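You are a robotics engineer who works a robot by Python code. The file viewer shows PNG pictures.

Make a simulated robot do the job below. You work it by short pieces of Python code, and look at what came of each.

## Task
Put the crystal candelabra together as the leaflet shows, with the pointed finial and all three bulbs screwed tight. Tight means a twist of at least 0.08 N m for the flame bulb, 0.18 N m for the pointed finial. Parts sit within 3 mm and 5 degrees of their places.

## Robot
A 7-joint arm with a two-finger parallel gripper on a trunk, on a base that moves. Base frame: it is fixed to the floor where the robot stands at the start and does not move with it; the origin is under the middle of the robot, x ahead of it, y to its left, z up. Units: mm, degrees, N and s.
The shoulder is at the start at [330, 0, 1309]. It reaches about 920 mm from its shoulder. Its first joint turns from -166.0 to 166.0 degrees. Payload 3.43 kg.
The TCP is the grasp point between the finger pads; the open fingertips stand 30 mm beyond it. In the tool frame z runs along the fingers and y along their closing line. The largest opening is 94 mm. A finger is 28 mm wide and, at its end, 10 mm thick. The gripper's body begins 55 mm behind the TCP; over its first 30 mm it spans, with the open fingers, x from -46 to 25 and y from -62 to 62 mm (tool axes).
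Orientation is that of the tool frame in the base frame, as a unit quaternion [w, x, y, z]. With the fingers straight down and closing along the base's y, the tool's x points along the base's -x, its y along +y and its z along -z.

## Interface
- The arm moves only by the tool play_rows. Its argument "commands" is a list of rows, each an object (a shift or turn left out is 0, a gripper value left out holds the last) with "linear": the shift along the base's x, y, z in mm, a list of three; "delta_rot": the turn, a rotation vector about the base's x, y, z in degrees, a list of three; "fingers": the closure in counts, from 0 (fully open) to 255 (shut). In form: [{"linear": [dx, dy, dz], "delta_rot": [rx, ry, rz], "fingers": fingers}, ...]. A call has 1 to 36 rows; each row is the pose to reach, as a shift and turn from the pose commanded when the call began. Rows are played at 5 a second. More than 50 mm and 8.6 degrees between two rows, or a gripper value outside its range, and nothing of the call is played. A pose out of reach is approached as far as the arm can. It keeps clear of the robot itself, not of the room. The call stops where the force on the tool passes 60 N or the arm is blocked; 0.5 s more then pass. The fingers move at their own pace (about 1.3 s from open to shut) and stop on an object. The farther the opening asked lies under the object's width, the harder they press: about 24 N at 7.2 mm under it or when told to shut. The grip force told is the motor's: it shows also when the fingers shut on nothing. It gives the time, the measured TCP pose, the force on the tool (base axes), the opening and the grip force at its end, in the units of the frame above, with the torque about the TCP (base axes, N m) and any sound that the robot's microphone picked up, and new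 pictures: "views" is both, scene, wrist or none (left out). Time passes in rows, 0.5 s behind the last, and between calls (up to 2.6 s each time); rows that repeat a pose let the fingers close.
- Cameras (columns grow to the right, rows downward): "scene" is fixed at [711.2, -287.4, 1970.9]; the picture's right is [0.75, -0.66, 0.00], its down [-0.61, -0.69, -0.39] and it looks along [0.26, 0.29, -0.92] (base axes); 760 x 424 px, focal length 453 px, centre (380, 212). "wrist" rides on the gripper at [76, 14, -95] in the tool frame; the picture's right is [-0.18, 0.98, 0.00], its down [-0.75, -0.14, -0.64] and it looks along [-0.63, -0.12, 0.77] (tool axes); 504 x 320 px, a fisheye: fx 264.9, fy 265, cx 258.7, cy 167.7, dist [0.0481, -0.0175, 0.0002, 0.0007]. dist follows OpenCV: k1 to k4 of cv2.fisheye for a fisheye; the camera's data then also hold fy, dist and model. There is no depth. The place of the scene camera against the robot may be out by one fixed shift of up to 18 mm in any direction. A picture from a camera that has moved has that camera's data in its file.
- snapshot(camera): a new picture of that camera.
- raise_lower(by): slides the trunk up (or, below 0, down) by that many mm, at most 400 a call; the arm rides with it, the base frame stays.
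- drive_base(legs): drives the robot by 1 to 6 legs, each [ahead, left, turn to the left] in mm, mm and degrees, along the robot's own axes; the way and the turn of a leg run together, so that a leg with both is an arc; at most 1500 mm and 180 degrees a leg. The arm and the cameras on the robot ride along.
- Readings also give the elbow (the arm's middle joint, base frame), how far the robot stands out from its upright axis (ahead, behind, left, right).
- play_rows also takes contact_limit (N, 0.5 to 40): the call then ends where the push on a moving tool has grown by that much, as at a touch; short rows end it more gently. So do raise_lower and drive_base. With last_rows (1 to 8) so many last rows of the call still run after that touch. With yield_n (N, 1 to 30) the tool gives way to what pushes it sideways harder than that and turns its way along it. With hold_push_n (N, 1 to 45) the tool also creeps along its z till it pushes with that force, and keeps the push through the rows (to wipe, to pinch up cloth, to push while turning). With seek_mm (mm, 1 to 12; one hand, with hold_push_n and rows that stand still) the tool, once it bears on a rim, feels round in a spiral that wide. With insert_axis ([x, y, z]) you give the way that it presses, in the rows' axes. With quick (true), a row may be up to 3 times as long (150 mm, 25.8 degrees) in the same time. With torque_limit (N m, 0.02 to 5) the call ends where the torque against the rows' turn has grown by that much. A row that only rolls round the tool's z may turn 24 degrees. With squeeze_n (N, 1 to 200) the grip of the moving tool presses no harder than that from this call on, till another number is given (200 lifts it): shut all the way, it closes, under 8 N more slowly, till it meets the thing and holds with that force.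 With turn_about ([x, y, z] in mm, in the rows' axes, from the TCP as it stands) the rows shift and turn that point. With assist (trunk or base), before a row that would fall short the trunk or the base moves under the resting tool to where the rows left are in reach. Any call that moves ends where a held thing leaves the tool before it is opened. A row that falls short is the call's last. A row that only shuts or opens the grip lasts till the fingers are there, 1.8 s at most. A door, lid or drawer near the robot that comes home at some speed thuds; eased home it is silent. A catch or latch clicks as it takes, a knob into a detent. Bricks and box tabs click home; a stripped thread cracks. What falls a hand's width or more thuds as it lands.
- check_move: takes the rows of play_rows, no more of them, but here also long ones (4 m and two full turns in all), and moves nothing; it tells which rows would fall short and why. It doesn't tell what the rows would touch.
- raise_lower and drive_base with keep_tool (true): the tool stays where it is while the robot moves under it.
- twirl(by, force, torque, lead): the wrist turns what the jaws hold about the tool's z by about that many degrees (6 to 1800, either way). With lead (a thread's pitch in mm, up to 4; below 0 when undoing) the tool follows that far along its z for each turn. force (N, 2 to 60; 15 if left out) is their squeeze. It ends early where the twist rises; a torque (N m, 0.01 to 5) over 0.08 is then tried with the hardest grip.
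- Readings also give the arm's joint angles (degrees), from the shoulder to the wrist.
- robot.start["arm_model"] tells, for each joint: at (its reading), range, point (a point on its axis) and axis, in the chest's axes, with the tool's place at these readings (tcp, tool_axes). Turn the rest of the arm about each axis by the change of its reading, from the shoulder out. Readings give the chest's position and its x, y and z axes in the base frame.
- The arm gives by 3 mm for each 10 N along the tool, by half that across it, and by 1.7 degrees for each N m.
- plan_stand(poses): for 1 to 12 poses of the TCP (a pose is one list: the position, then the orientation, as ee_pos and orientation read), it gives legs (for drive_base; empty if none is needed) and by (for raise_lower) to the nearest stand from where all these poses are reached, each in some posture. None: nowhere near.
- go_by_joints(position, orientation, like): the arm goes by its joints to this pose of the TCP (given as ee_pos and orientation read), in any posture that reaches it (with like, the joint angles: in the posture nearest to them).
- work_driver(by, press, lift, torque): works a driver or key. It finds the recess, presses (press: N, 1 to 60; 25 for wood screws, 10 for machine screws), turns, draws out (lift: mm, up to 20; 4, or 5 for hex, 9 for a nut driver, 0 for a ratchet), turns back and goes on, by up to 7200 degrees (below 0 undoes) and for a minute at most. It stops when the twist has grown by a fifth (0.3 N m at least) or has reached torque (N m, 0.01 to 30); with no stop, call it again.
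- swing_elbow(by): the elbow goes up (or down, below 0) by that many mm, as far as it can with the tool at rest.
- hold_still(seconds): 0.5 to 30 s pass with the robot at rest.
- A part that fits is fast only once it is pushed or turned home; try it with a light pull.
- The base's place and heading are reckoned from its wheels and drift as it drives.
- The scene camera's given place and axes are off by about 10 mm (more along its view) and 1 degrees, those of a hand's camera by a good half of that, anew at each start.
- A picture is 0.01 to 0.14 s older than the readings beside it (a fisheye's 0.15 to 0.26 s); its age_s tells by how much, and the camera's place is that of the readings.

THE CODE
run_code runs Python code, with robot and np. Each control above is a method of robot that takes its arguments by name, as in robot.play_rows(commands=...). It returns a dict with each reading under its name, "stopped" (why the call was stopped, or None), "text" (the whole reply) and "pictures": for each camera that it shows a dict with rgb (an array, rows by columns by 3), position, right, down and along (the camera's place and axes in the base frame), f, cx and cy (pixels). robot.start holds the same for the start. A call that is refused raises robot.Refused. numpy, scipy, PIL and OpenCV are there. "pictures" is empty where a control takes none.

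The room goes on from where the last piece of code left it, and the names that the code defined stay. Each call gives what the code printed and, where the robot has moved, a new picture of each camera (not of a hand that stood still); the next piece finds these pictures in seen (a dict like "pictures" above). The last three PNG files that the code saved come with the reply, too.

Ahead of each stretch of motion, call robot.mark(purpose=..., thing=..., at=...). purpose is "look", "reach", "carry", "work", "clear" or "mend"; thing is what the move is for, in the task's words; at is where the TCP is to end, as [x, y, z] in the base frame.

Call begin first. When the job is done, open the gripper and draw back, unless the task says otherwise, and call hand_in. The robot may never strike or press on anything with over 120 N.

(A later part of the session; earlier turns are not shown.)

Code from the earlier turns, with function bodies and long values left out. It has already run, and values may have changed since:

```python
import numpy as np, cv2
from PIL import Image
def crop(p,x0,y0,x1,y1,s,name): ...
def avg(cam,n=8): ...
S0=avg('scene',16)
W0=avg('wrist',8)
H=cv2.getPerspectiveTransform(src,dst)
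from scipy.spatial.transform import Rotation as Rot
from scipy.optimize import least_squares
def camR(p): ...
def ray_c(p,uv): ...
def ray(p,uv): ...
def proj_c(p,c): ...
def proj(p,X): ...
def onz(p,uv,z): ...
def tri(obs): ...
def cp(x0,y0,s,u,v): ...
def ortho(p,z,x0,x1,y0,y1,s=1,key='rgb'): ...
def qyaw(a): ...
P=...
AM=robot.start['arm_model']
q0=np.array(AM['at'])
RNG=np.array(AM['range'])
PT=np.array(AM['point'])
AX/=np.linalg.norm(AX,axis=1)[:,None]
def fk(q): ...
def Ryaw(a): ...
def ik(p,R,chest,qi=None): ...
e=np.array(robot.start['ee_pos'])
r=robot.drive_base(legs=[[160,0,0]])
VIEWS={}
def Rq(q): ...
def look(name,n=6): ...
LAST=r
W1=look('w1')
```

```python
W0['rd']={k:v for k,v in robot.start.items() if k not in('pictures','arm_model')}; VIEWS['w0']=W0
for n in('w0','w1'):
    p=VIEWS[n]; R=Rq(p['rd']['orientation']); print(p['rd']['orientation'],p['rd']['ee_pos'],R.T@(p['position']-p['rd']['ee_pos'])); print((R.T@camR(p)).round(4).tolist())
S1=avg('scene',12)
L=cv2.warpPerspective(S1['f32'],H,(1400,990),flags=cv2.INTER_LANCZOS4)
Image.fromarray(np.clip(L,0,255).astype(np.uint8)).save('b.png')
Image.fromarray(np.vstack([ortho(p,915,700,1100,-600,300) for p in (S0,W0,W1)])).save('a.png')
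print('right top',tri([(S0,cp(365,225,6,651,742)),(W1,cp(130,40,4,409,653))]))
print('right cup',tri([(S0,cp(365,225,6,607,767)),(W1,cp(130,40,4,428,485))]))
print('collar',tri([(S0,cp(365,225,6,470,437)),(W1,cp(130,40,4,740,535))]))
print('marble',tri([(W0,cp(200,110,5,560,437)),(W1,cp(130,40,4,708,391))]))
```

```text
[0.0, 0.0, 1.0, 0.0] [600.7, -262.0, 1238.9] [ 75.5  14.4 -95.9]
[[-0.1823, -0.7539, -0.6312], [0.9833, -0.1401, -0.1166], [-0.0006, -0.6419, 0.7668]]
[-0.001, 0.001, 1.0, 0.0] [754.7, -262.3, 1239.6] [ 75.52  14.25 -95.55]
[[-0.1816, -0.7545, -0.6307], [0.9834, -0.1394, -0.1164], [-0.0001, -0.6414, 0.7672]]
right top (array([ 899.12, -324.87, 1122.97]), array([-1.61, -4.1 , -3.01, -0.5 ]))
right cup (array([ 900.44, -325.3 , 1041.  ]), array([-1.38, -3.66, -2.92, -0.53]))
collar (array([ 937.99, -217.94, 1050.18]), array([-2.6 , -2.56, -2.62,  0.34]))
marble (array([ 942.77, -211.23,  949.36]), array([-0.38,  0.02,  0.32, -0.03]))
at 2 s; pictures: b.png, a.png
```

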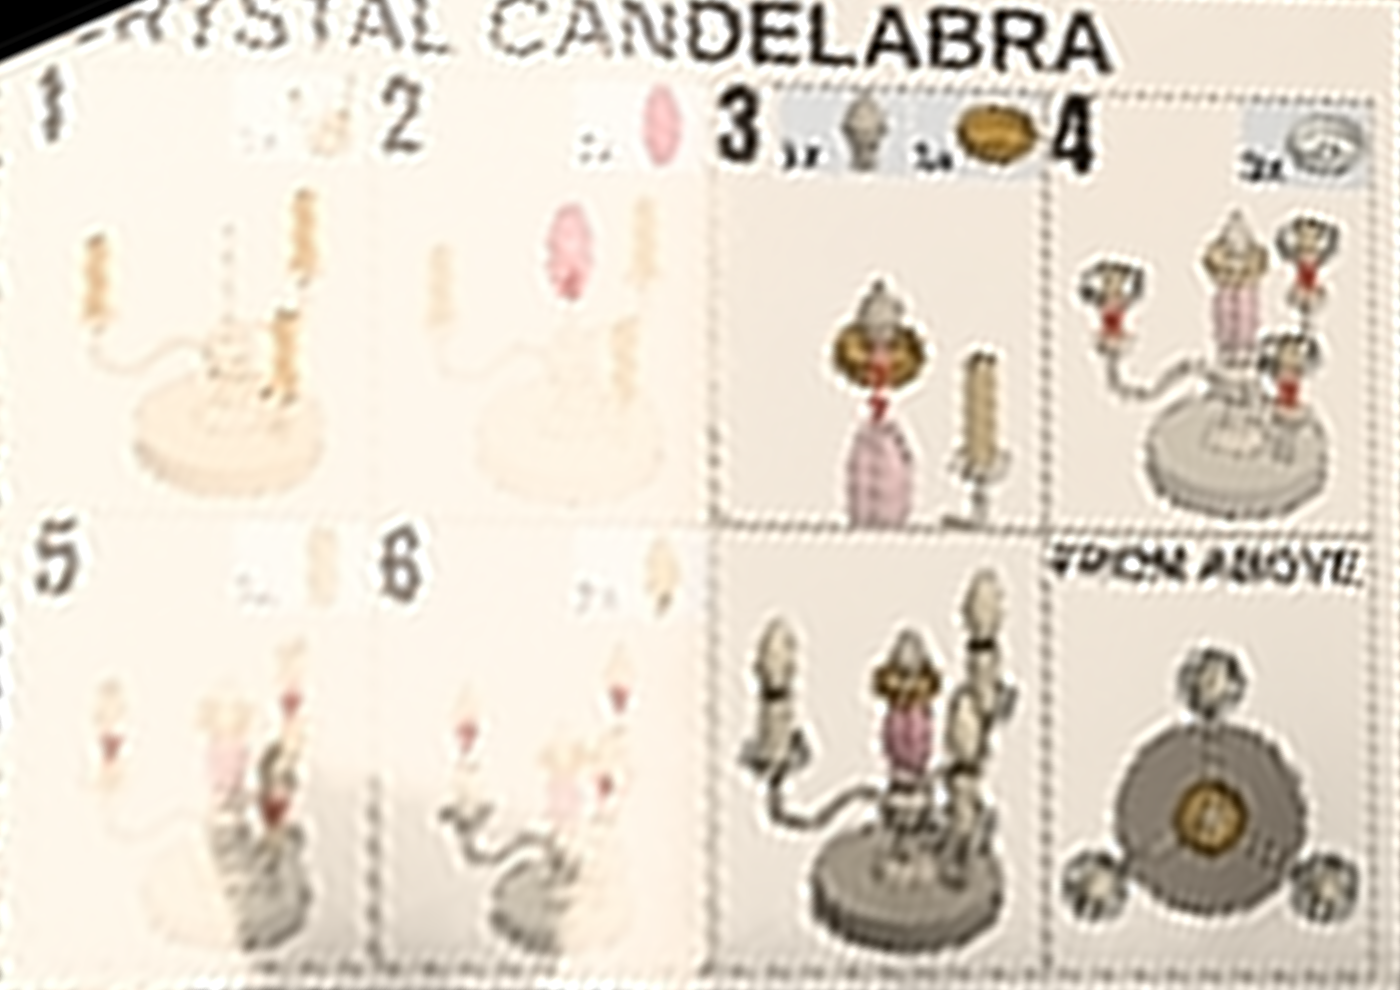

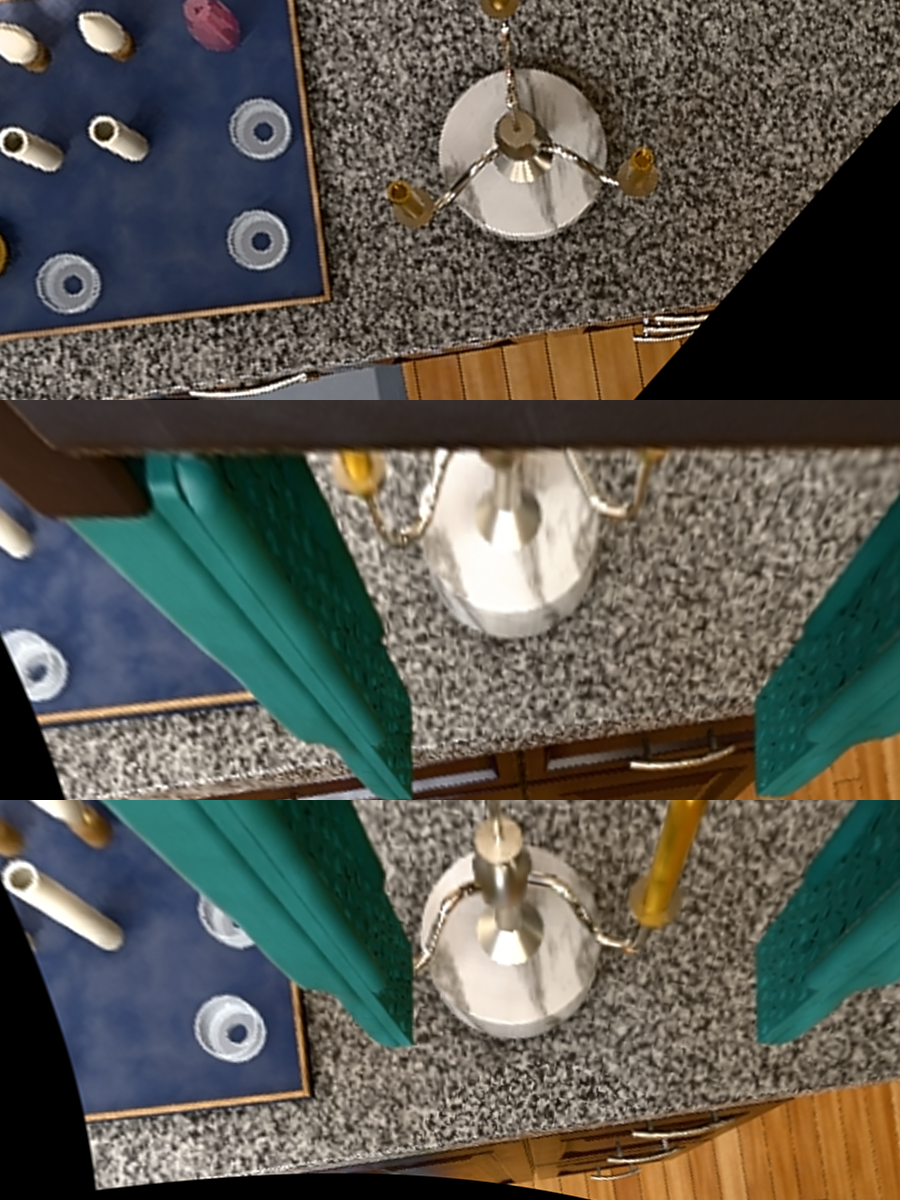

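```python
from scipy.spatial.transform import Slerp
def cnt(w): return float(np.clip(255*(1-w/94.),0,255))
def pos(): return np.array(LAST['ee_pos'],float)
def ori(): return Rq(LAST['orientation'])
def yaw_now():
    R=ori(); return np.degrees(np.arctan2(-R[0,1],R[1,1]))
def show(r):
    R=Rq(r['orientation'])
    print('t',r['t'],'pos',r['ee_pos'],'yaw %.1f'%np.degrees(np.arctan2(-R[0,1],R[1,1])),'tilt',np.degrees(R[:2,2]).round(2),'F',r['force'],'T',r['torque'],'w',r['gripper_width'],'ff',r['finger_force'],'stopped',r['stopped'])
    known=('t','ee_pos','orientation','force','torque','gripper_width','finger_force','joint angles','elbow','trunk travel left (down, up)','robot x, y, heading','stands out','chest position','chest axes','pictures','text','stopped')
    ex={k:v for k,v in r.items() if k not in known}
    if ex: print('   ',ex)
def do(r):
    global LAST
    LAST=r; show(r); return r
def path_pts(wps,rad=40):
    wps=[np.array(w,float) for w in wps]; out=[wps[0]]
    for i in range(1,len(wps)-1):
        a,b,c=wps[i-1],wps[i],wps[i+1]; la=np.linalg.norm(a-b); lc=np.linalg.norm(c-b)
        ri=rad[i-1] if hasattr(rad,'__len__') else rad
        ra=min(ri,la*(1 if i==1 else .5)); rc=min(ri,lc*(1 if i==len(wps)-2 else .5))
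        p0=b+(a-b)/max(la,1e-9)*ra; p2=b+(c-b)/max(lc,1e-9)*rc
        for t in np.linspace(0,1,15): out.append((1-t)**2*p0+2*t*(1-t)*b+t*t*p2)
    out.append(wps[-1]); return np.array(out)
def mkrows(wps,yaw=None,width=None,step=38,rad=40,R1=None,rot_span=(0,1),w_from=0):
    p0=pos(); Pp=path_pts([p0]+list(wps),rad); s=np.r_[0,np.cumsum(np.linalg.norm(np.diff(Pp,axis=0),axis=1))]
    if R1 is None and yaw is not None: R1=Ryaw(yaw)
    rv=np.zeros(3) if R1 is None else np.degrees(Rot.from_matrix(R1@ori().T).as_rotvec())
    for n in range(2,37):
        k=np.arange(n); v=np.minimum(1,np.minimum((k+.7)/2.6,(n-k-.5)/3.)); u=np.cumsum(v)/v.sum()
        ur=np.clip((u-rot_span[0])/(rot_span[1]-rot_span[0]),0,1)
        du=np.diff(np.r_[0,u])
        if (du*s[-1]<=step*v+1e-6).all() and np.diff(np.r_[0,ur]).max()*np.linalg.norm(rv)<=8: break
    rows=[]
    for a,b in zip(u,ur):
        q=np.array([np.interp(a*s[-1],s,Pp[:,i]) for i in range(3)])
        row={'linear':[float(x) for x in q-p0],'delta_rot':[float(x) for x in rv*b]}
        if width is not None and a>=w_from: row['fingers']=cnt(width)
        rows.append(row)
    return rows
def move(wps,yaw=None,width=None,step=38,rad=40,R1=None,rot_span=(0,1),w_from=0,**kw):
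    return do(robot.play_rows(commands=mkrows(wps,yaw,width,step,rad,R1,rot_span,w_from),**kw))
robot.mark(purpose='reach',thing='pink crystal',at=[1058,85,965])
move([[860,-172,1235]],yaw=0)
W2=look('w2'); crop(W2,130,20,430,250,4,'a.png')
```

```text
t 3.4 pos [862.3, -171.7, 1235.8] yaw -0.1 tilt [-0.11 -0.11] F [1.0, -1.0, -0.5] T [0.01, 0.0, 0.01] w 94.1 ff 0.0 stopped None
    {"joints allow a turn about the tool's z of": [100.0, -220.0]}
at 3 s; pictures: scene, wrist, a.png
```

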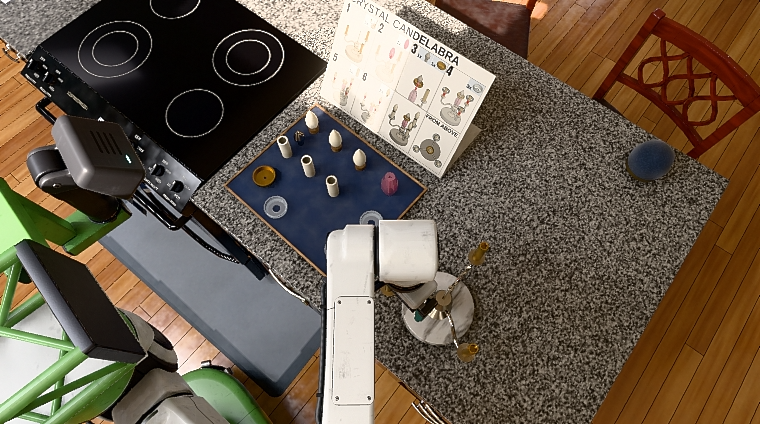

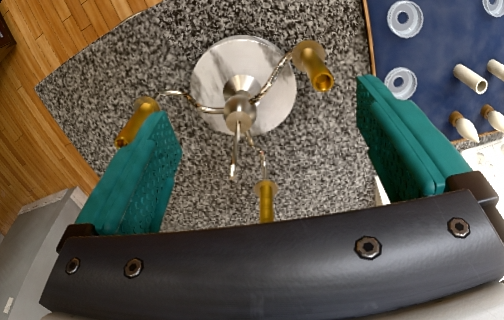

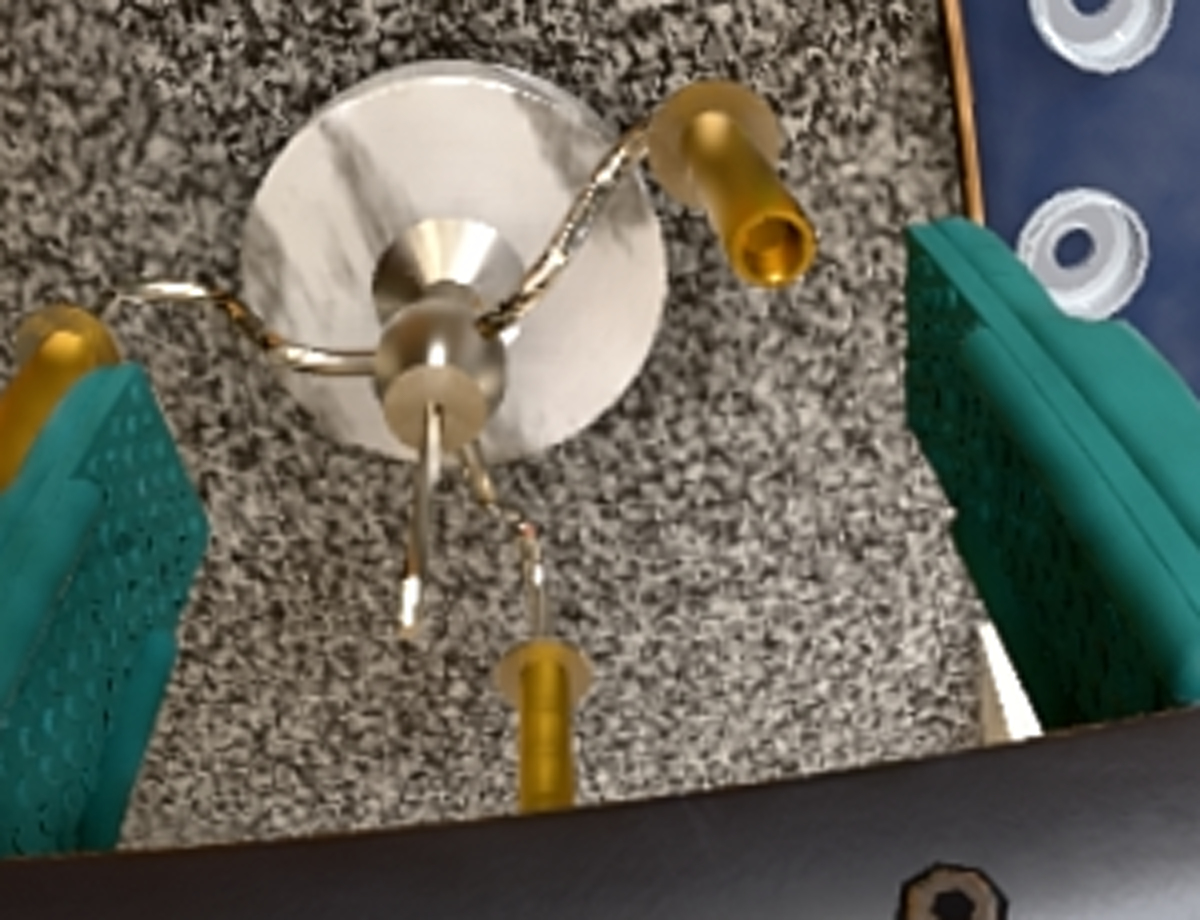

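```python
move([[965,-35,1185]],yaw=15)
W3=look('w3'); crop(W3,0,0,504,250,3,'a.png')
```

```text
t 5.5 pos [963.3, -33.9, 1185.7] yaw 15.2 tilt [-0.14  0.21] F [-0.1, 0.4, -0.8] T [0.01, 0.01, -0.02] w 94.1 ff 0.0 stopped None
    {"joints allow a turn about the tool's z of": [130.0, -220.0]}
at 5 s; pictures: scene, wrist, a.png
```

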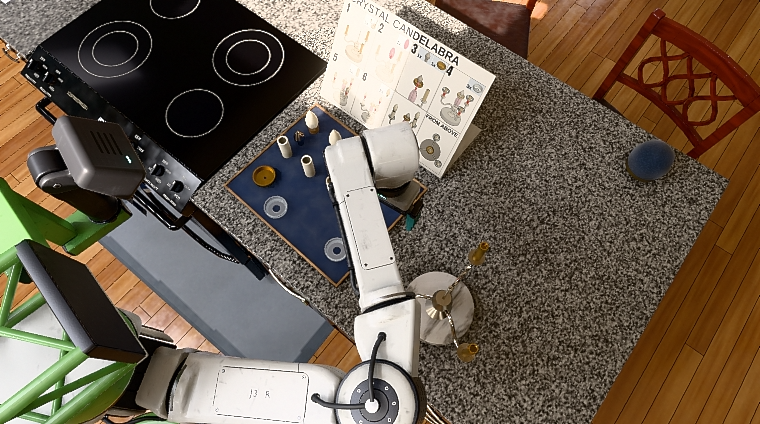

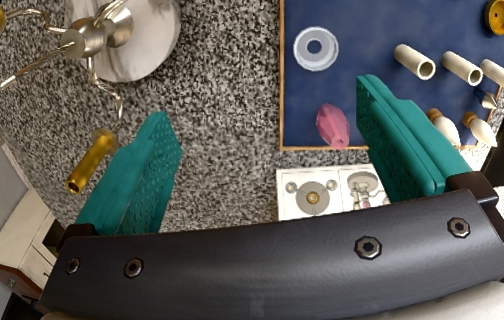

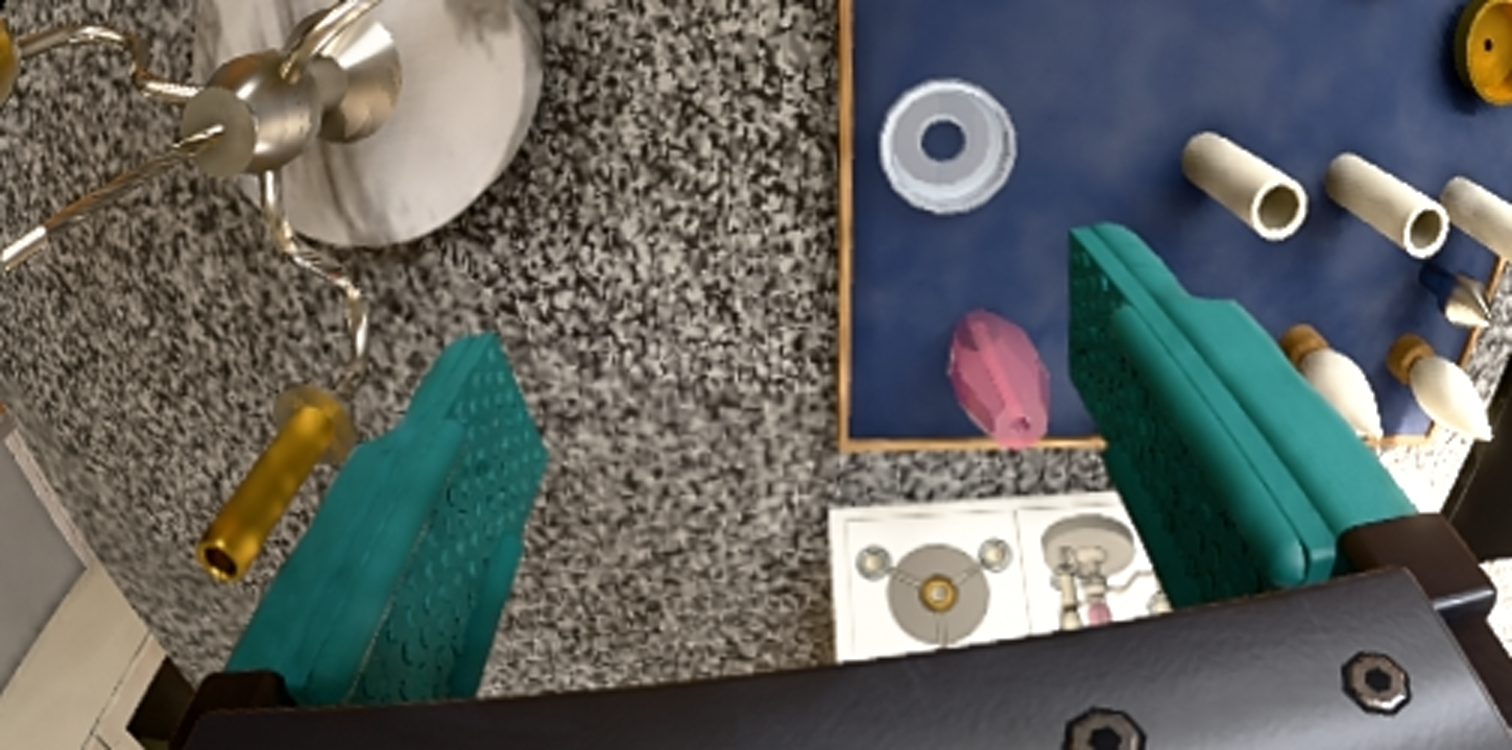

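```python
Rtc0=Rq(VIEWS['w0']['rd']['orientation']).T@camR(VIEWS['w0'])
for n,p in VIEWS.items():
    R=Rq(p['rd']['orientation']); print(n,p['rd']['orientation'],p['rd']['ee_pos'],R.T@(p['position']-p['rd']['ee_pos']),np.degrees(Rot.from_matrix(R.T@camR(p)@Rtc0.T).as_rotvec()))
print(seen['wrist']['position'],W3['position'])
print(LAST['text'])
# gripper mask
def gmask(p):
    im=p['rgb'].astype(int); g=((im[...,1]-im[...,0])>18)&((im[...,1]-im[...,2])>-12)
    g=cv2.morphologyEx(g.astype(np.uint8),cv2.MORPH_OPEN,np.ones((3,3),np.uint8))
    g=cv2.morphologyEx(g,cv2.MORPH_CLOSE,np.ones((9,9),np.uint8))
    cv2.fillPoly(g,[np.int32([[30,320],[60,222],[160,230],[300,217],[400,198],[445,172],[490,168],[504,200],[504,320]])],1)
    return cv2.dilate(g,np.ones((7,7),np.uint8))>0
def gray(p): return p['f32'].mean(2)
def orth(p,z,box,s=1):
    x0,x1,y0,y1=box; xs=np.arange(x0,x1,1/s); ys=np.arange(y0,y1,1/s)
    Y,X=np.meshgrid(ys,xs); Pw=np.c_[X.ravel(),Y.ravel(),np.full(X.size,z)]
    uv=proj(p,Pw).astype(np.float32).reshape(X.shape+(2,))
    g=cv2.remap(gray(p),uv[...,0],uv[...,1],cv2.INTER_CUBIC)
    m=np.ones(p['rgb'].shape[:2],np.float32)
    if p.get('model')=='fisheye': m[gmask(p)]=0
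    m[:2]=0;m[-2:]=0;m[:,:2]=0;m[:,-2:]=0
    m=cv2.remap(m,uv[...,0],uv[...,1],cv2.INTER_LINEAR)>.99
    g=np.log(np.maximum(g,0)+30); g=cv2.GaussianBlur(g,(0,0),1.2*s)-cv2.GaussianBlur(g,(0,0),5*s)
    return g,m
BOX=(700,1400,-650,450)
def granite(x,y):
    if x<735-0.135*(y-100)+15: return False
    u=np.array([x-800,y+10]); a=u@[.992,.128]; b=u@[-.128,.992]
    if -20<a<360 and -20<b<420: return False
    if x>1120 and y>-10: return False
    return np.hypot(x-942,y+211)>100
def match(pa,pb,z,srch=8,hw=16,stp=24,th=.6):
    ga,ma=orth(pa,z,BOX); gb,mb=orth(pb,z,BOX); out=[]
    for i in range(hw+srch,ga.shape[0]-hw-srch,stp):
        for j in range(hw+srch,ga.shape[1]-hw-srch,stp):
            if not granite(BOX[0]+i,BOX[2]+j): continue
            if not ma[i-hw:i+hw+1,j-hw:j+hw+1].all() or not mb[i-hw:i+hw+1,j-hw:j+hw+1].all(): continue
            c=cv2.matchTemplate(gb[i-hw-srch:i+hw+srch+1,j-hw-srch:j+hw+srch+1],ga[i-hw:i+hw+1,j-hw:j+hw+1],cv2.TM_CCOEFF_NORMED)
            a,b=np.unravel_index(c.argmax(),c.shape)
            if c[a,b]<th or min(a,b)==0 or max(a,b)==2*srch: continue
            da=.5*(c[a-1,b]-c[a+1,b])/(c[a-1,b]-2*c[a,b]+c[a+1,b]); db=.5*(c[a,b-1]-c[a,b+1])/(c[a,b-1]-2*c[a,b]+c[a,b+1])
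            A=np.array([BOX[0]+i,BOX[2]+j,z]); d=np.array([a+da-srch,b+db-srch,0])
            out.append(np.r_[proj(pa,A)[0],proj(pb,A+d)[0],A[:2],d[:2],c[a,b]])
    return np.array(out).reshape(-1,9)
VIEWS['s']=S0
MT={}
for a,b,sr in [('w0','w1',12),('w1','w2',12),('w2','w3',12),('w1','w3',12),('w0','w2',12),('w0','s',30),('w1','s',30),('w2','s',30),('w3','s',30)]:
    m=match(VIEWS[a],VIEWS[b],915,sr); MT[a,b]=m; print(a,b,len(m),np.median(m[:,6:],0) if len(m) else '',m[:,6:8].std(0))
```

```text
w1 [-0.001, 0.001, 1.0, 0.0] [754.7, -262.3, 1239.6] [ 75.52  14.25 -95.55] [ 0.02  0.04 -0.04]
w0 [0.0, 0.0, 1.0, 0.0] [600.7, -262.0, 1238.9] [ 75.5  14.4 -95.9] [0. 0. 0.]
w2 [-0.001, 0.001, 1.0, -0.001] [862.3, -171.7, 1235.8] [ 77.42  13.26 -94.77] [-0.19 -0.01  0.01]
w3 [-0.001, -0.132, 0.991, 0.002] [963.3, -33.9, 1185.7] [ 75.71  13.64 -94.93] [0.08 0.05 0.18]
[ 886.9  -40.9 1280.8] [ 886.9  -40.9 1280.8]
t: 5.5
ee_pos: [963.3, -33.9, 1185.7]
orientation: [-0.001, -0.132, 0.991, 0.002]
force: [-0.1, 0.4, -0.8]
torque: [0.01, 0.01, -0.02]
gripper_width: 94.1
finger_force: 0.0
joint angles: [55.5, 101.5, -84.6, 117.3, 102.9, -89.4, 47.0]
elbow: [721.8, -275.7, 1387.9]
joints allow a turn about the tool's z of: [130.0, -220.0]
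trunk travel left (down, up): [-504.0, 106.0]
robot x, y, heading: [157.4, 0.7, -0.1]
stands out: [858.0, 450.0, 290.0, 350.0]
chest position: [485.8, -0.2, 1308.2]
chest axes: [[1.0, -0.0017, -0.0002], [0.0017, 1.0, 0.0001], [0.0002, -0.0001, 1.0]]
w0 w1 58 [ 0.38 -2.03  0.94] [0.11 0.28]
w1 w2 92 [-0.82  0.53  0.94] [0.97 0.9 ]
w2 w3 93 [ -5.63 -10.12   0.93] [0.45 0.29]
w1 w3 67 [-5.9  -9.09  0.91] [0.26 0.35]
w0 w2 54 [-0.53 -1.21  0.91] [0.21 0.2 ]
w0 s 78 [ -0.56 -10.2    0.9 ] [1.11 3.92]
w1 s 153 [-3.53 -8.04  0.91] [2.56 3.98]
w2 s 198 [-5.75 -9.5   0.92] [3.61 3.3 ]
w3 s 231 [-0.28  2.09  0.92] [3.28 4.04]
at 5 s; pictures: none, as the robot has not moved
```

```python
W3b=look('w3b'); print(W3b['position'],W3b['age_s'],np.abs(W3b['f32']-W3['f32']).mean())
for a,b in[('w3','w3b'),('w2','w3b'),('w1','w3b')]:
    m=match(VIEWS[a],VIEWS[b],915,14); print(a,b,len(m),np.median(m[:,6:],0),m[:,6:8].std(0))
print(MT['w1','w2'][::6,4:]); print(MT['w2','w3'][::6,4:])
```

```text
[ 886.9  -40.9 1280.8] 0.217 3.4133818
w3 w3b 279 [0. 0. 1.] [0.03 0.02]
w2 w3b 86 [ -5.57 -10.12   0.93] [0.47 0.29]
w1 w3b 70 [-5.91 -9.09  0.91] [0.27 0.35]
[[ 824.   -430.     -0.75    1.17    0.99]
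 [ 824.   -286.     -0.79    0.69    0.95]
 [ 848.   -550.     -0.88    1.8     0.98]
 [ 848.   -286.     -0.85    0.63    0.94]
 [ 872.   -574.     -0.94    1.9     0.98]
 [ 872.   -286.     -0.92    0.5     0.91]
 [ 920.   -406.     -1.14    0.97    0.82]
 [1016.   -334.     -0.96    0.7     0.64]
 [1040.   -310.     -0.88    0.51    0.94]
 [1064.   -286.     -0.8     0.3     0.95]
 [1088.   -310.     -0.8     0.54    0.93]
 [1088.   -118.     -0.58    0.37    0.94]
 [1112.   -190.     -0.3     0.17    0.61]
 [1136.   -334.     -1.26    0.51    0.9 ]
 [1136.   -142.     -0.36    0.43    0.91]
 [1160.   -262.     -0.45    0.19    0.9 ]]
[[ 920.   -454.     -4.79   -9.71    0.84]
 [ 992.   -334.     -4.72   -9.83    0.77]
 [1016.   -310.     -4.95  -10.05    0.77]
 [1040.   -310.     -5.11   -9.78    0.97]
 [1064.   -334.     -5.1    -9.72    0.97]
 [1064.    -70.     -5.65  -10.27    0.92]
 [1088.   -118.     -5.52  -10.1     0.94]
 [1112.   -310.     -5.13   -9.77    0.95]
 [1136.   -358.     -4.99   -9.72    0.96]
 [1136.    -22.     -5.78  -10.39    0.96]
 [1160.    -70.     -6.05  -10.31    0.95]
 [1184.   -118.     -5.86  -10.15    0.94]
 [1208.   -382.     -4.77   -9.76    0.78]
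 [1232.   -430.     -5.12   -9.63    0.89]
 [1232.    -46.     -6.05  -10.56    0.91]
 [1256.    -70.     -6.06  -10.43    0.93]]
at 5 s; pictures: none, as the robot has not moved
```

```python
TC0=np.array([75.5,14.2,-95.5])
def tool_of(p):
    R=camR(p)@Rtc0.T; return p['position']-R@TC0,R
def setpose(p,c,R):
    q=dict(p); q['position']=c; q['right'],q['down'],q['along']=R.T; return q
def rv(d): return Rot.from_rotvec(np.radians(d)).as_matrix()
def corrected(p,he,dv):
    if p.get('model')!='fisheye': return setpose(p,p['position']+dv[:3],rv(dv[3:])@camR(p))
    t,R=tool_of(p); t=t+dv[:3]; R=rv(dv[3:])@R
    return setpose(p,t+R@(TC0+he[:3]),R@rv(he[3:])@Rtc0)
def BA(names,MT,sp=.5,sr=.08,verbose=True,extra=None,loose=()):
    def unpack(x): return x[0],x[1:7],{n:x[7+6*i:13+6*i] for i,n in enumerate(names)}
    def f(x,det=False):
        z,he,dv=unpack(x); C={n:corrected(VIEWS[n],he,dv[n]) for n in names}; res=[]
        for (a,b),m in MT.items():
            if a in names and b in names and len(m):
                e=proj(C[b],onz(C[a],m[:,:2],z))-m[:,2:4]; res.append(e.ravel()/.1)
                if det: print(a,b,len(m),'rms px %.3f'%np.sqrt((e**2).mean()),end='; ')
        res=np.concatenate(res); res=np.sign(res)*np.sqrt(2*4*(np.sqrt(1+res**2/4)-1))
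        pr=[he[:3]/4,he[3:]/.5]
        for n in names:
            pr+=[dv[n][:3]/(12 if n=='s' else 3 if (n=='w0' or n in loose) else sp),dv[n][3:]/(1 if n=='s' else .3 if (n=='w0' or n in loose) else sr)]
        if extra: pr.append(extra(he))
        return np.concatenate([res]+pr)
    x=np.zeros(7+6*len(names)); x[0]=915
    r=least_squares(f,x,x_scale=np.r_[1,np.tile([1,1,1,.1,.1,.1],len(names)+1)]); z,he,dv=unpack(r.x)
    if verbose:
        f(r.x,True); sd=np.sqrt(np.diag(np.linalg.inv(r.jac.T@r.jac))); print('\nz',z,'he',he,'sd',sd[:7])
        for n in names: print(n,dv[n])
    return z,he,dv
z,he,dv=BA(['w0','w1','w2','w3','s'],MT,sp=3,sr=.4)
```

```text
w0 w1 58 rms px 0.051; w1 w2 92 rms px 0.450; w2 w3 93 rms px 0.061; w1 w3 67 rms px 0.090; w0 w2 54 rms px 0.092; w0 s 78 rms px 0.058; w1 s 153 rms px 0.065; w2 s 198 rms px 0.376; w3 s 231 rms px 0.650; 
z 924.689006801095 he [-0.77 -1.86  0.85  0.16  0.08  0.19] sd [5.68 3.69 3.7  3.84 0.17 0.17 0.36]
w0 [ 3.01 -1.16  0.2   0.01 -0.04 -0.06]
w1 [-1.22 -0.27 -0.64  0.03 -0.08  0.03]
w2 [-1.98 -2.39 -0.41 -0.14  0.1   0.01]
w3 [-0.13  2.84  0.39 -0.01  0.1  -0.02]
s [ 5.07 15.63  7.76 -0.34  0.5  -0.73]
at 5 s; pictures: none, as the robot has not moved
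```

```python
def clean(names,MT,z,he,dv,th=.4):
    C={n:corrected(VIEWS[n],he,dv[n]) for n in names}
    for (a,b),m in list(MT.items()):
        if a in names and b in names and len(m):
            e=proj(C[b],onz(C[a],m[:,:2],z))-m[:,2:4]; MT[a,b]=m[np.linalg.norm(e,axis=1)<th]
clean(['w0','w1','w2','w3','s'],MT,z,he,dv)
z,he,dv=BA(['w0','w1','w2','w3','s'],MT,sp=3,sr=.4)
def overlay(p,box,s,name,polys=(),pts=(),gain=1,ret=False):
    x0,y0,x1,y1=[int(v) for v in box]
    M=np.array([[s,0,-s*x0+(s-1)/2],[0,s,-s*y0+(s-1)/2]],float)
    c=cv2.warpAffine(np.clip(p['f32']*gain,0,255) if 'f32' in p else p['rgb'].astype(np.float32),M,((x1-x0)*s,(y1-y0)*s),flags=cv2.INTER_CUBIC)
    c=np.clip(c,0,255).astype(np.uint8)
    T=lambda uv:np.int32(np.round((np.c_[uv,np.ones(len(uv))]@M.T)*16))
    for L in polys: cv2.polylines(c,[T(proj(p,L))],False,(255,0,0),1,cv2.LINE_AA,4)
    for L in pts:
        for q in T(proj(p,L)): cv2.circle(c,(int(q[0]),int(q[1])),20,(0,255,255),-1,cv2.LINE_AA,4)
    if ret: return c
    Image.fromarray(c).save(name)
def intool(p,he): return setpose(p,TC0+he[:3],rv(he[3:])@Rtc0)
def fingerlines(w): 
    out=[]
    for sg in(1,-1):
        Pq=np.array([[14,sg*w/2,-50],[14,sg*w/2,30],[-14,sg*w/2,30],[-14,sg*w/2,-50]])
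        out.append(np.vstack([np.linspace(Pq[i],Pq[i+1],10) for i in range(3)]))
    return out
overlay(intool(W2,np.zeros(6)),(50,95,210,255),6,'a.png',fingerlines(94),gain=1.6)
overlay(intool(W2,np.zeros(6)),(325,60,504,220),6,'b.png',fingerlines(94),gain=1.6)
SC=corrected(S0,he,dv['s']); S3=avg('scene',6); SC3=dict(SC); SC3['f32']=S3['f32']
t,R=tool_of(W3)
overlay(SC3,(370,170,450,250),10,'c.png',[t+L@R.T for L in fingerlines(94)+fingerlines(114)])
```

```text
w0 w1 58 rms px 0.051; w1 w2 91 rms px 0.082; w2 w3 93 rms px 0.062; w1 w3 66 rms px 0.082; w0 w2 52 rms px 0.066; w0 s 78 rms px 0.058; w1 s 153 rms px 0.065; w2 s 197 rms px 0.057; w3 s 224 rms px 0.067; 
z 924.6774137806303 he [-0.75 -1.87  0.86  0.16  0.09  0.19] sd [5.68 3.69 3.7  3.84 0.17 0.17 0.36]
w0 [ 3.01 -1.16  0.23  0.01 -0.04 -0.06]
w1 [-1.22 -0.27 -0.62  0.03 -0.08  0.03]
w2 [-1.99 -2.39 -0.43 -0.14  0.1   0.01]
w3 [-0.12  2.83  0.36 -0.01  0.1  -0.02]
s [ 5.19 15.74  7.79 -0.35  0.51 -0.73]
at 5 s; pictures: a.png, b.png, c.png
```

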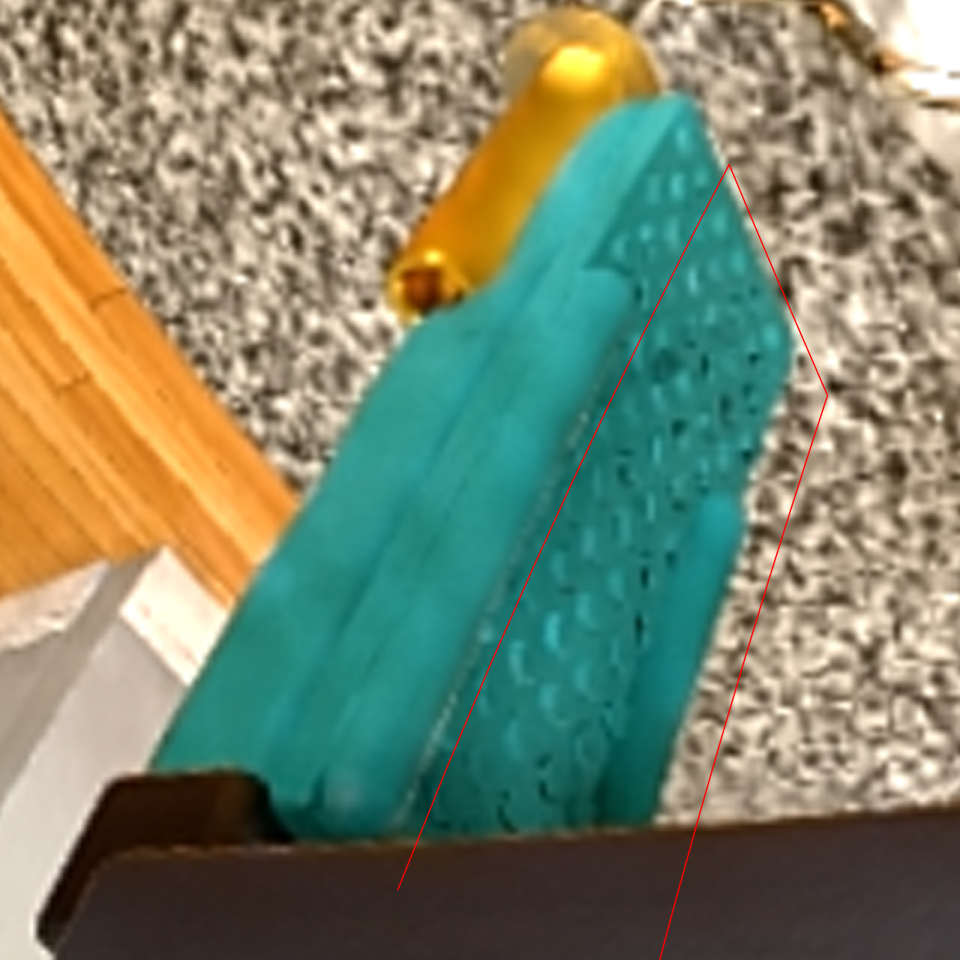

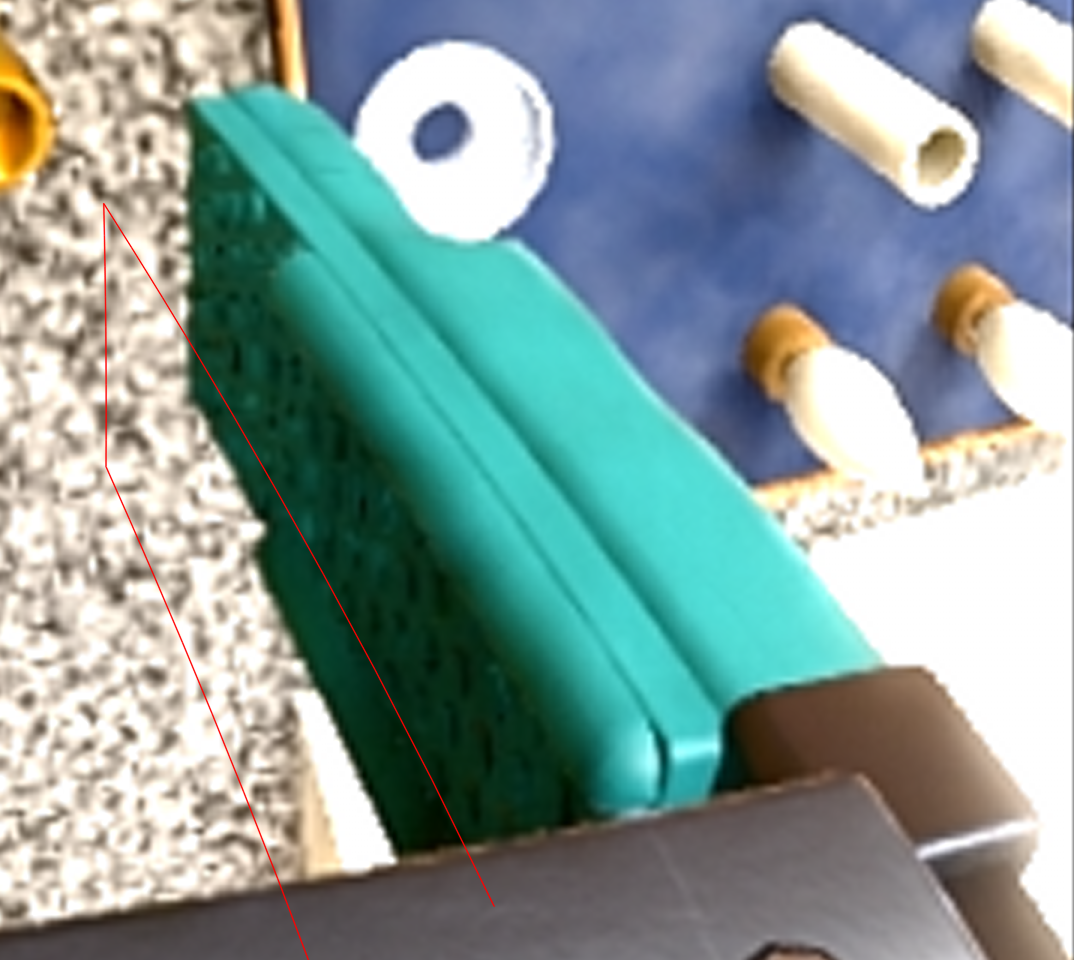

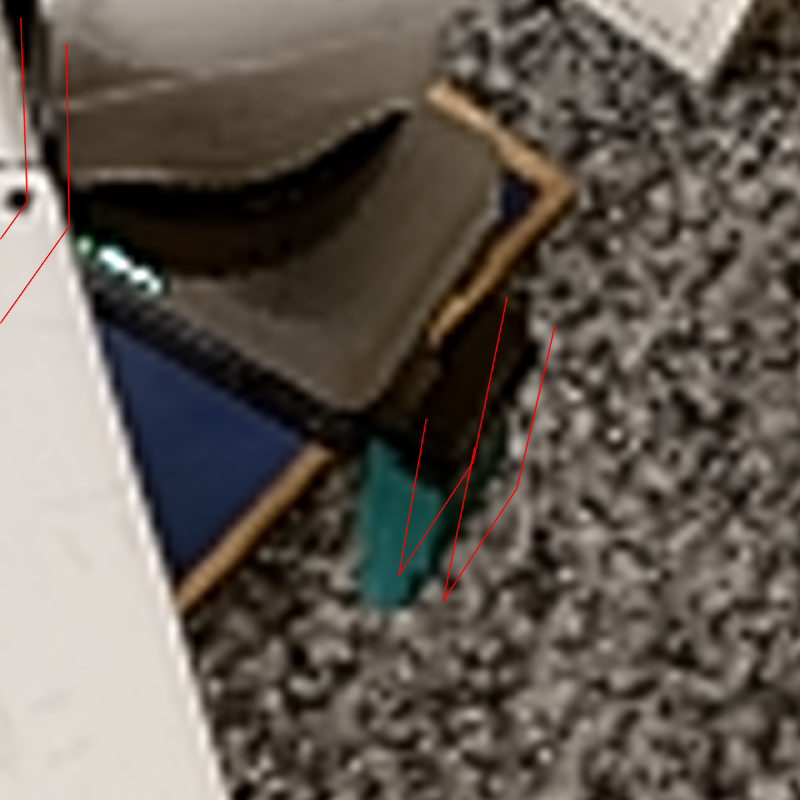

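```python
FUV=np.array([cp(50,95,6,688,98),cp(50,95,6,798,345),cp(325,60,6,189,97),cp(325,60,6,191,392)])
def fpts(w,hx=14,zt=30): return np.array([[hx,-w/2,zt],[-hx,-w/2,zt],[hx,w/2,zt],[-hx,w/2,zt]])
for w in (94,98,102):
    r=least_squares(lambda x:np.r_[(proj(intool(W2,x[:6]),fpts(w,x[6]))-FUV).ravel()/.4,(x[3:6]-he[3:])/.2],np.r_[np.zeros(6),14]); print(w,r.x,r.fun)
```

```text
94 [-13.93  -3.76  11.12   0.07   0.09   0.55  13.36] [-0.02 -1.55 -0.25  0.72  0.58  1.34 -0.55 -0.54 -0.46 -0.    1.83]
98 [-11.31  -3.31   6.25   0.07   0.09   0.55  13.93] [-0.02 -1.55 -0.25  0.72  0.58  1.34 -0.55 -0.54 -0.46 -0.    1.83]
102 [-8.69 -2.87  1.39  0.07  0.09  0.55 14.5 ] [-0.02 -1.55 -0.25  0.72  0.58  1.34 -0.55 -0.54 -0.46 -0.    1.83]
at 5 s; pictures: none, as the robot has not moved
```

```python
def BA(names,MT,sp=.5,sr=.08,verbose=True,extra=None,loose=(),hep=15):
    def unpack(x): return x[0],x[1:7],{n:x[7+6*i:13+6*i] for i,n in enumerate(names)}
    def f(x,det=False):
        z,he,dv=unpack(x); C={n:corrected(VIEWS[n],he,dv[n]) for n in names}; res=[]
        for (a,b),m in MT.items():
            if a in names and b in names and len(m):
                e=proj(C[b],onz(C[a],m[:,:2],z))-m[:,2:4]; res.append(e.ravel()/.1)
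                if det: print(a,b,len(m),'%.3f'%np.sqrt((e**2).mean()),end='; ')
        res=np.concatenate(res); res=np.sign(res)*np.sqrt(4*np.log1p(res**2/4))
        pr=[he[:3]/hep,he[3:]/.6]
        for n in names:
            pr+=[dv[n][:3]/(25 if n=='s' else 4 if (n=='w0' or n in loose) else sp),dv[n][3:]/(1 if n=='s' else .3 if (n=='w0' or n in loose) else sr)]
        if extra: pr.append(extra(he))
        return np.concatenate([res]+pr)
    x=np.zeros(7+6*len(names)); x[0]=z; x[1:7]=he
    for i,n in enumerate(names):
        if n in dv: x[7+6*i:13+6*i]=dv[n]
    r=least_squares(f,x,x_scale=np.r_[1,np.tile([1,1,1,.1,.1,.1],len(names)+1)]); o=unpack(r.x)
    if verbose:
        f(r.x,True); sd=np.sqrt(np.diag(np.linalg.inv(r.jac.T@r.jac))); print('\nz',o[0],'he',o[1],'sd',sd[:7])
        for n in names: print(n,o[2][n])
    return o
fing=lambda he:(proj(intool(W2,he),fpts(95,13.6))-FUV).ravel()/1.5
z,he,dv=BA(['w0','w1','w2','w3','s'],MT,sp=1.5,sr=.15,extra=fing)
def C(n): return corrected(VIEWS[n],he,dv.get(n,np.zeros(6)))
print('pink top',tri([(C('s'),cp(215,95,5,875,408)),(C('w3'),cp(0,0,3,1020,425))]))
print('collar',tri([(C('s'),cp(365,225,6,470,437)),(C('w1'),cp(130,40,4,740,535)),(C('w2'),cp(130,20,4,435,408)),(C('w3'),cp(0,0,3,218,131))]))
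print('right top',tri([(C('s'),cp(365,225,6,651,742)),(C('w1'),cp(130,40,4,409,653))]))
print('left top',tri([(C('s'),cp(365,225,6,149,321)),(C('w2'),cp(130,20,4,772,249))]))
print('far top',tri([(C('s'),cp(365,225,6,715,126)),(C('w3'),cp(0,0,3,220,560))]))
print('pan3 hole',tri([(C('s'),cp(215,95,5,781,641)),(C('w3'),cp(0,0,3,942,139)),(C('w2'),cp(130,20,4,1073,248))]))
overlay(W3,(295,90,365,160),12,'a.png'); overlay(S0,(370,160,410,205),20,'b.png')
```

```text
w0 w1 58 0.051; w1 w2 91 0.082; w2 w3 93 0.062; w1 w3 66 0.082; w0 w2 52 0.066; w0 s 78 0.058; w1 s 153 0.065; w2 s 197 0.057; w3 s 224 0.067; 
z 915.4409786705556 he [-13.23  -3.82   9.76   0.18   0.12   0.21] sd [2.81 0.64 0.55 1.   0.08 0.08 0.26]
w0 [ 3.59 -0.2   0.43  0.02 -0.07 -0.05]
w1 [-0.43  0.67 -0.4   0.05 -0.11  0.04]
w2 [-1.03 -1.35 -0.19 -0.12  0.07  0.02]
w3 [ 0.9   0.65  0.54  0.02  0.08 -0.01]
s [18.49 14.64 -0.16 -0.35  0.51 -0.75]
pink top (array([1071.42,   72.47, 1005.64]), array([-0.2 , -0.15, -0.13, -0.  ]))
collar (array([ 950.37, -218.73, 1039.67]), array([-0.28,  0.29,  0.04, -0.22,  0.04,  0.16, -0.04,  0.19]))
right top (array([ 907.37, -324.4 , 1118.04]), array([-0.13, -0.29, -0.22, -0.03]))
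left top (array([ 883.57, -127.25, 1116.52]), array([-0.16, -0.17, -0.1 ,  0.01]))
far top (array([1064.88, -205.47, 1117.72]), array([-0.03,  0.12,  0.03,  0.05]))
pan3 hole (array([976.99,  36.09, 928.54]), array([-0.05,  0.4 ,  0.06,  0.18,  0.07, -0.  ]))
at 5 s; pictures: a.png, b.png
```

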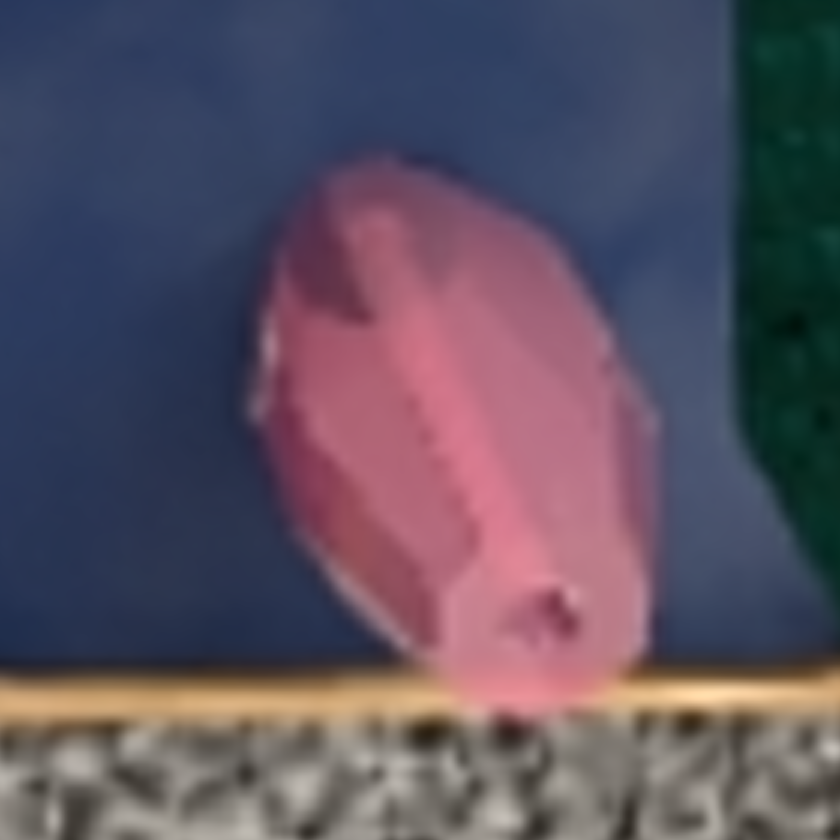

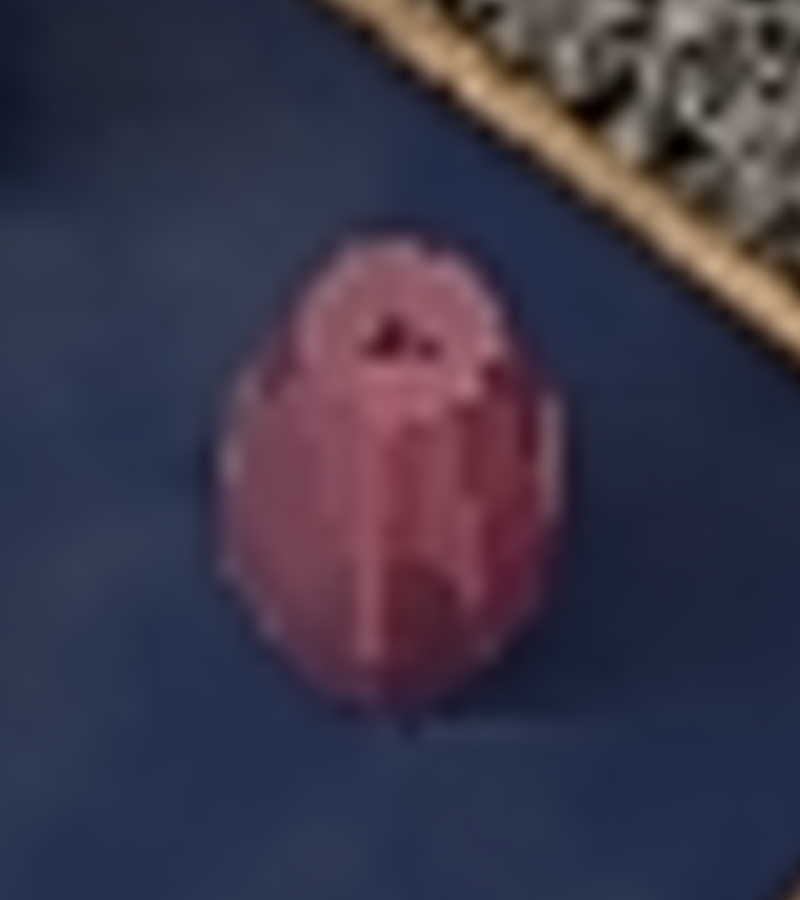

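```python
def rest():
    global LAST
    p=robot.snapshot(camera='wrist')['pictures']['wrist']; t,R=tool_of(p); q=Rot.from_matrix(R).as_quat()
    LAST=dict(LAST); LAST['ee_pos']=list(t); LAST['orientation']=[q[3],q[0],q[1],q[2]]; return t
print(rest())
move([[1066,67,1062]],yaw=45,width=66)
```

```text
[ 963.22  -34.88 1185.08]
t 7.5 pos [1065.6, 66.9, 1061.1] yaw 45.0 tilt [ 0.15 -0.06] F [0.2, -0.2, -0.5] T [-0.01, 0.02, -0.02] w 66.0 ff 0.0 stopped None
    {"joints allow a turn about the tool's z of": [150.0, -180.0]}
at 7 s; pictures: scene, wrist
```

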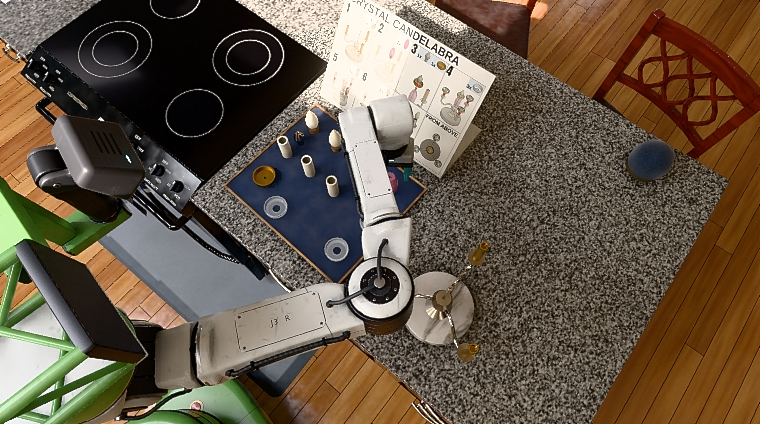

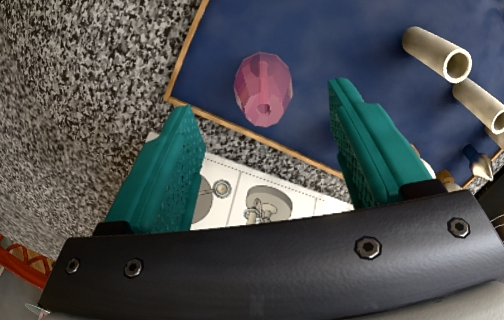

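```python
W4=look('w4'); print(rest())
def addview(n,refs=('s','w2','w3'),sr=8):
    for a in refs:
        m=match(C(a),C(n),z,sr,stp=16)
        if len(m)>3:
            med=np.median(m[:,6:8],0); m=m[np.linalg.norm(m[:,6:8]-med,axis=1)<2.5]; MT[a,n]=m; print(a,n,len(m),med,m[:,6:8].std(0))
addview('w4')
NAMES=['w0','w1','w2','w3','w4','s']
z,he,dv=BA(NAMES,MT,sp=1,sr=.15,loose=('w1','w2'))
z,he,dv=BA(NAMES,MT,sp=1,sr=.15,extra=fing,loose=('w1','w2'))
overlay(W4,(0,0,504,250),3,'a.png')
```

```text
[1064.98   66.05 1059.88]
s w4 168 [-0.52  2.24] [0.76 0.72]
w2 w4 88 [-0.07  2.3 ] [0.53 0.77]
w3 w4 111 [-0.34  2.05] [0.74 0.59]
w0 w1 58 0.051; w1 w2 91 0.083; w2 w3 93 0.061; w1 w3 66 0.083; w0 w2 52 0.067; w0 s 78 0.058; w1 s 153 0.066; w2 s 197 0.058; w3 s 224 0.067; s w4 168 0.056; w2 w4 88 0.084; w3 w4 111 0.057; 
z 917.9181119348814 he [-15.63  -2.14   2.34   0.16   0.22   0.06] sd [13.33  3.31  3.35 12.93  0.09  0.09  0.38]
w0 [-0.35 -2.83 -0.21 -0.01 -0.16 -0.06]
w1 [-2.85 -1.58 -1.05  0.01 -0.2   0.03]
w2 [-2.56 -2.39 -0.93 -0.16 -0.01  0.  ]
w3 [ 0.53  0.51 -0.77  0.01 -0.02 -0.01]
w4 [-0.2  -0.11  0.89 -0.08  0.11  0.02]
s [18.99 14.34 13.11 -0.38  0.52 -0.6 ]
w0 w1 58 0.051; w1 w2 91 0.083; w2 w3 93 0.061; w1 w3 66 0.083; w0 w2 52 0.067; w0 s 78 0.058; w1 s 153 0.066; w2 s 197 0.058; w3 s 224 0.067; s w4 168 0.056; w2 w4 88 0.084; w3 w4 111 0.057; 
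z 910.0064277731959 he [-13.48  -3.65   9.7    0.15   0.22   0.38] sd [1.95 0.63 0.54 0.99 0.09 0.09 0.24]
w0 [-1.35 -1.8  -0.01 -0.01 -0.16 -0.06]
w1 [-3.56 -1.38 -0.85  0.01 -0.2   0.03]
w2 [-2.57 -2.61 -0.75 -0.17 -0.01  0.01]
w3 [ 0.93  0.42 -0.67  0.01 -0.03 -0.01]
w4 [-0.48 -0.08  0.77 -0.08  0.11  0.02]
s [16.07 12.77  7.12 -0.37  0.52 -0.91]
at 7 s; pictures: a.png
```

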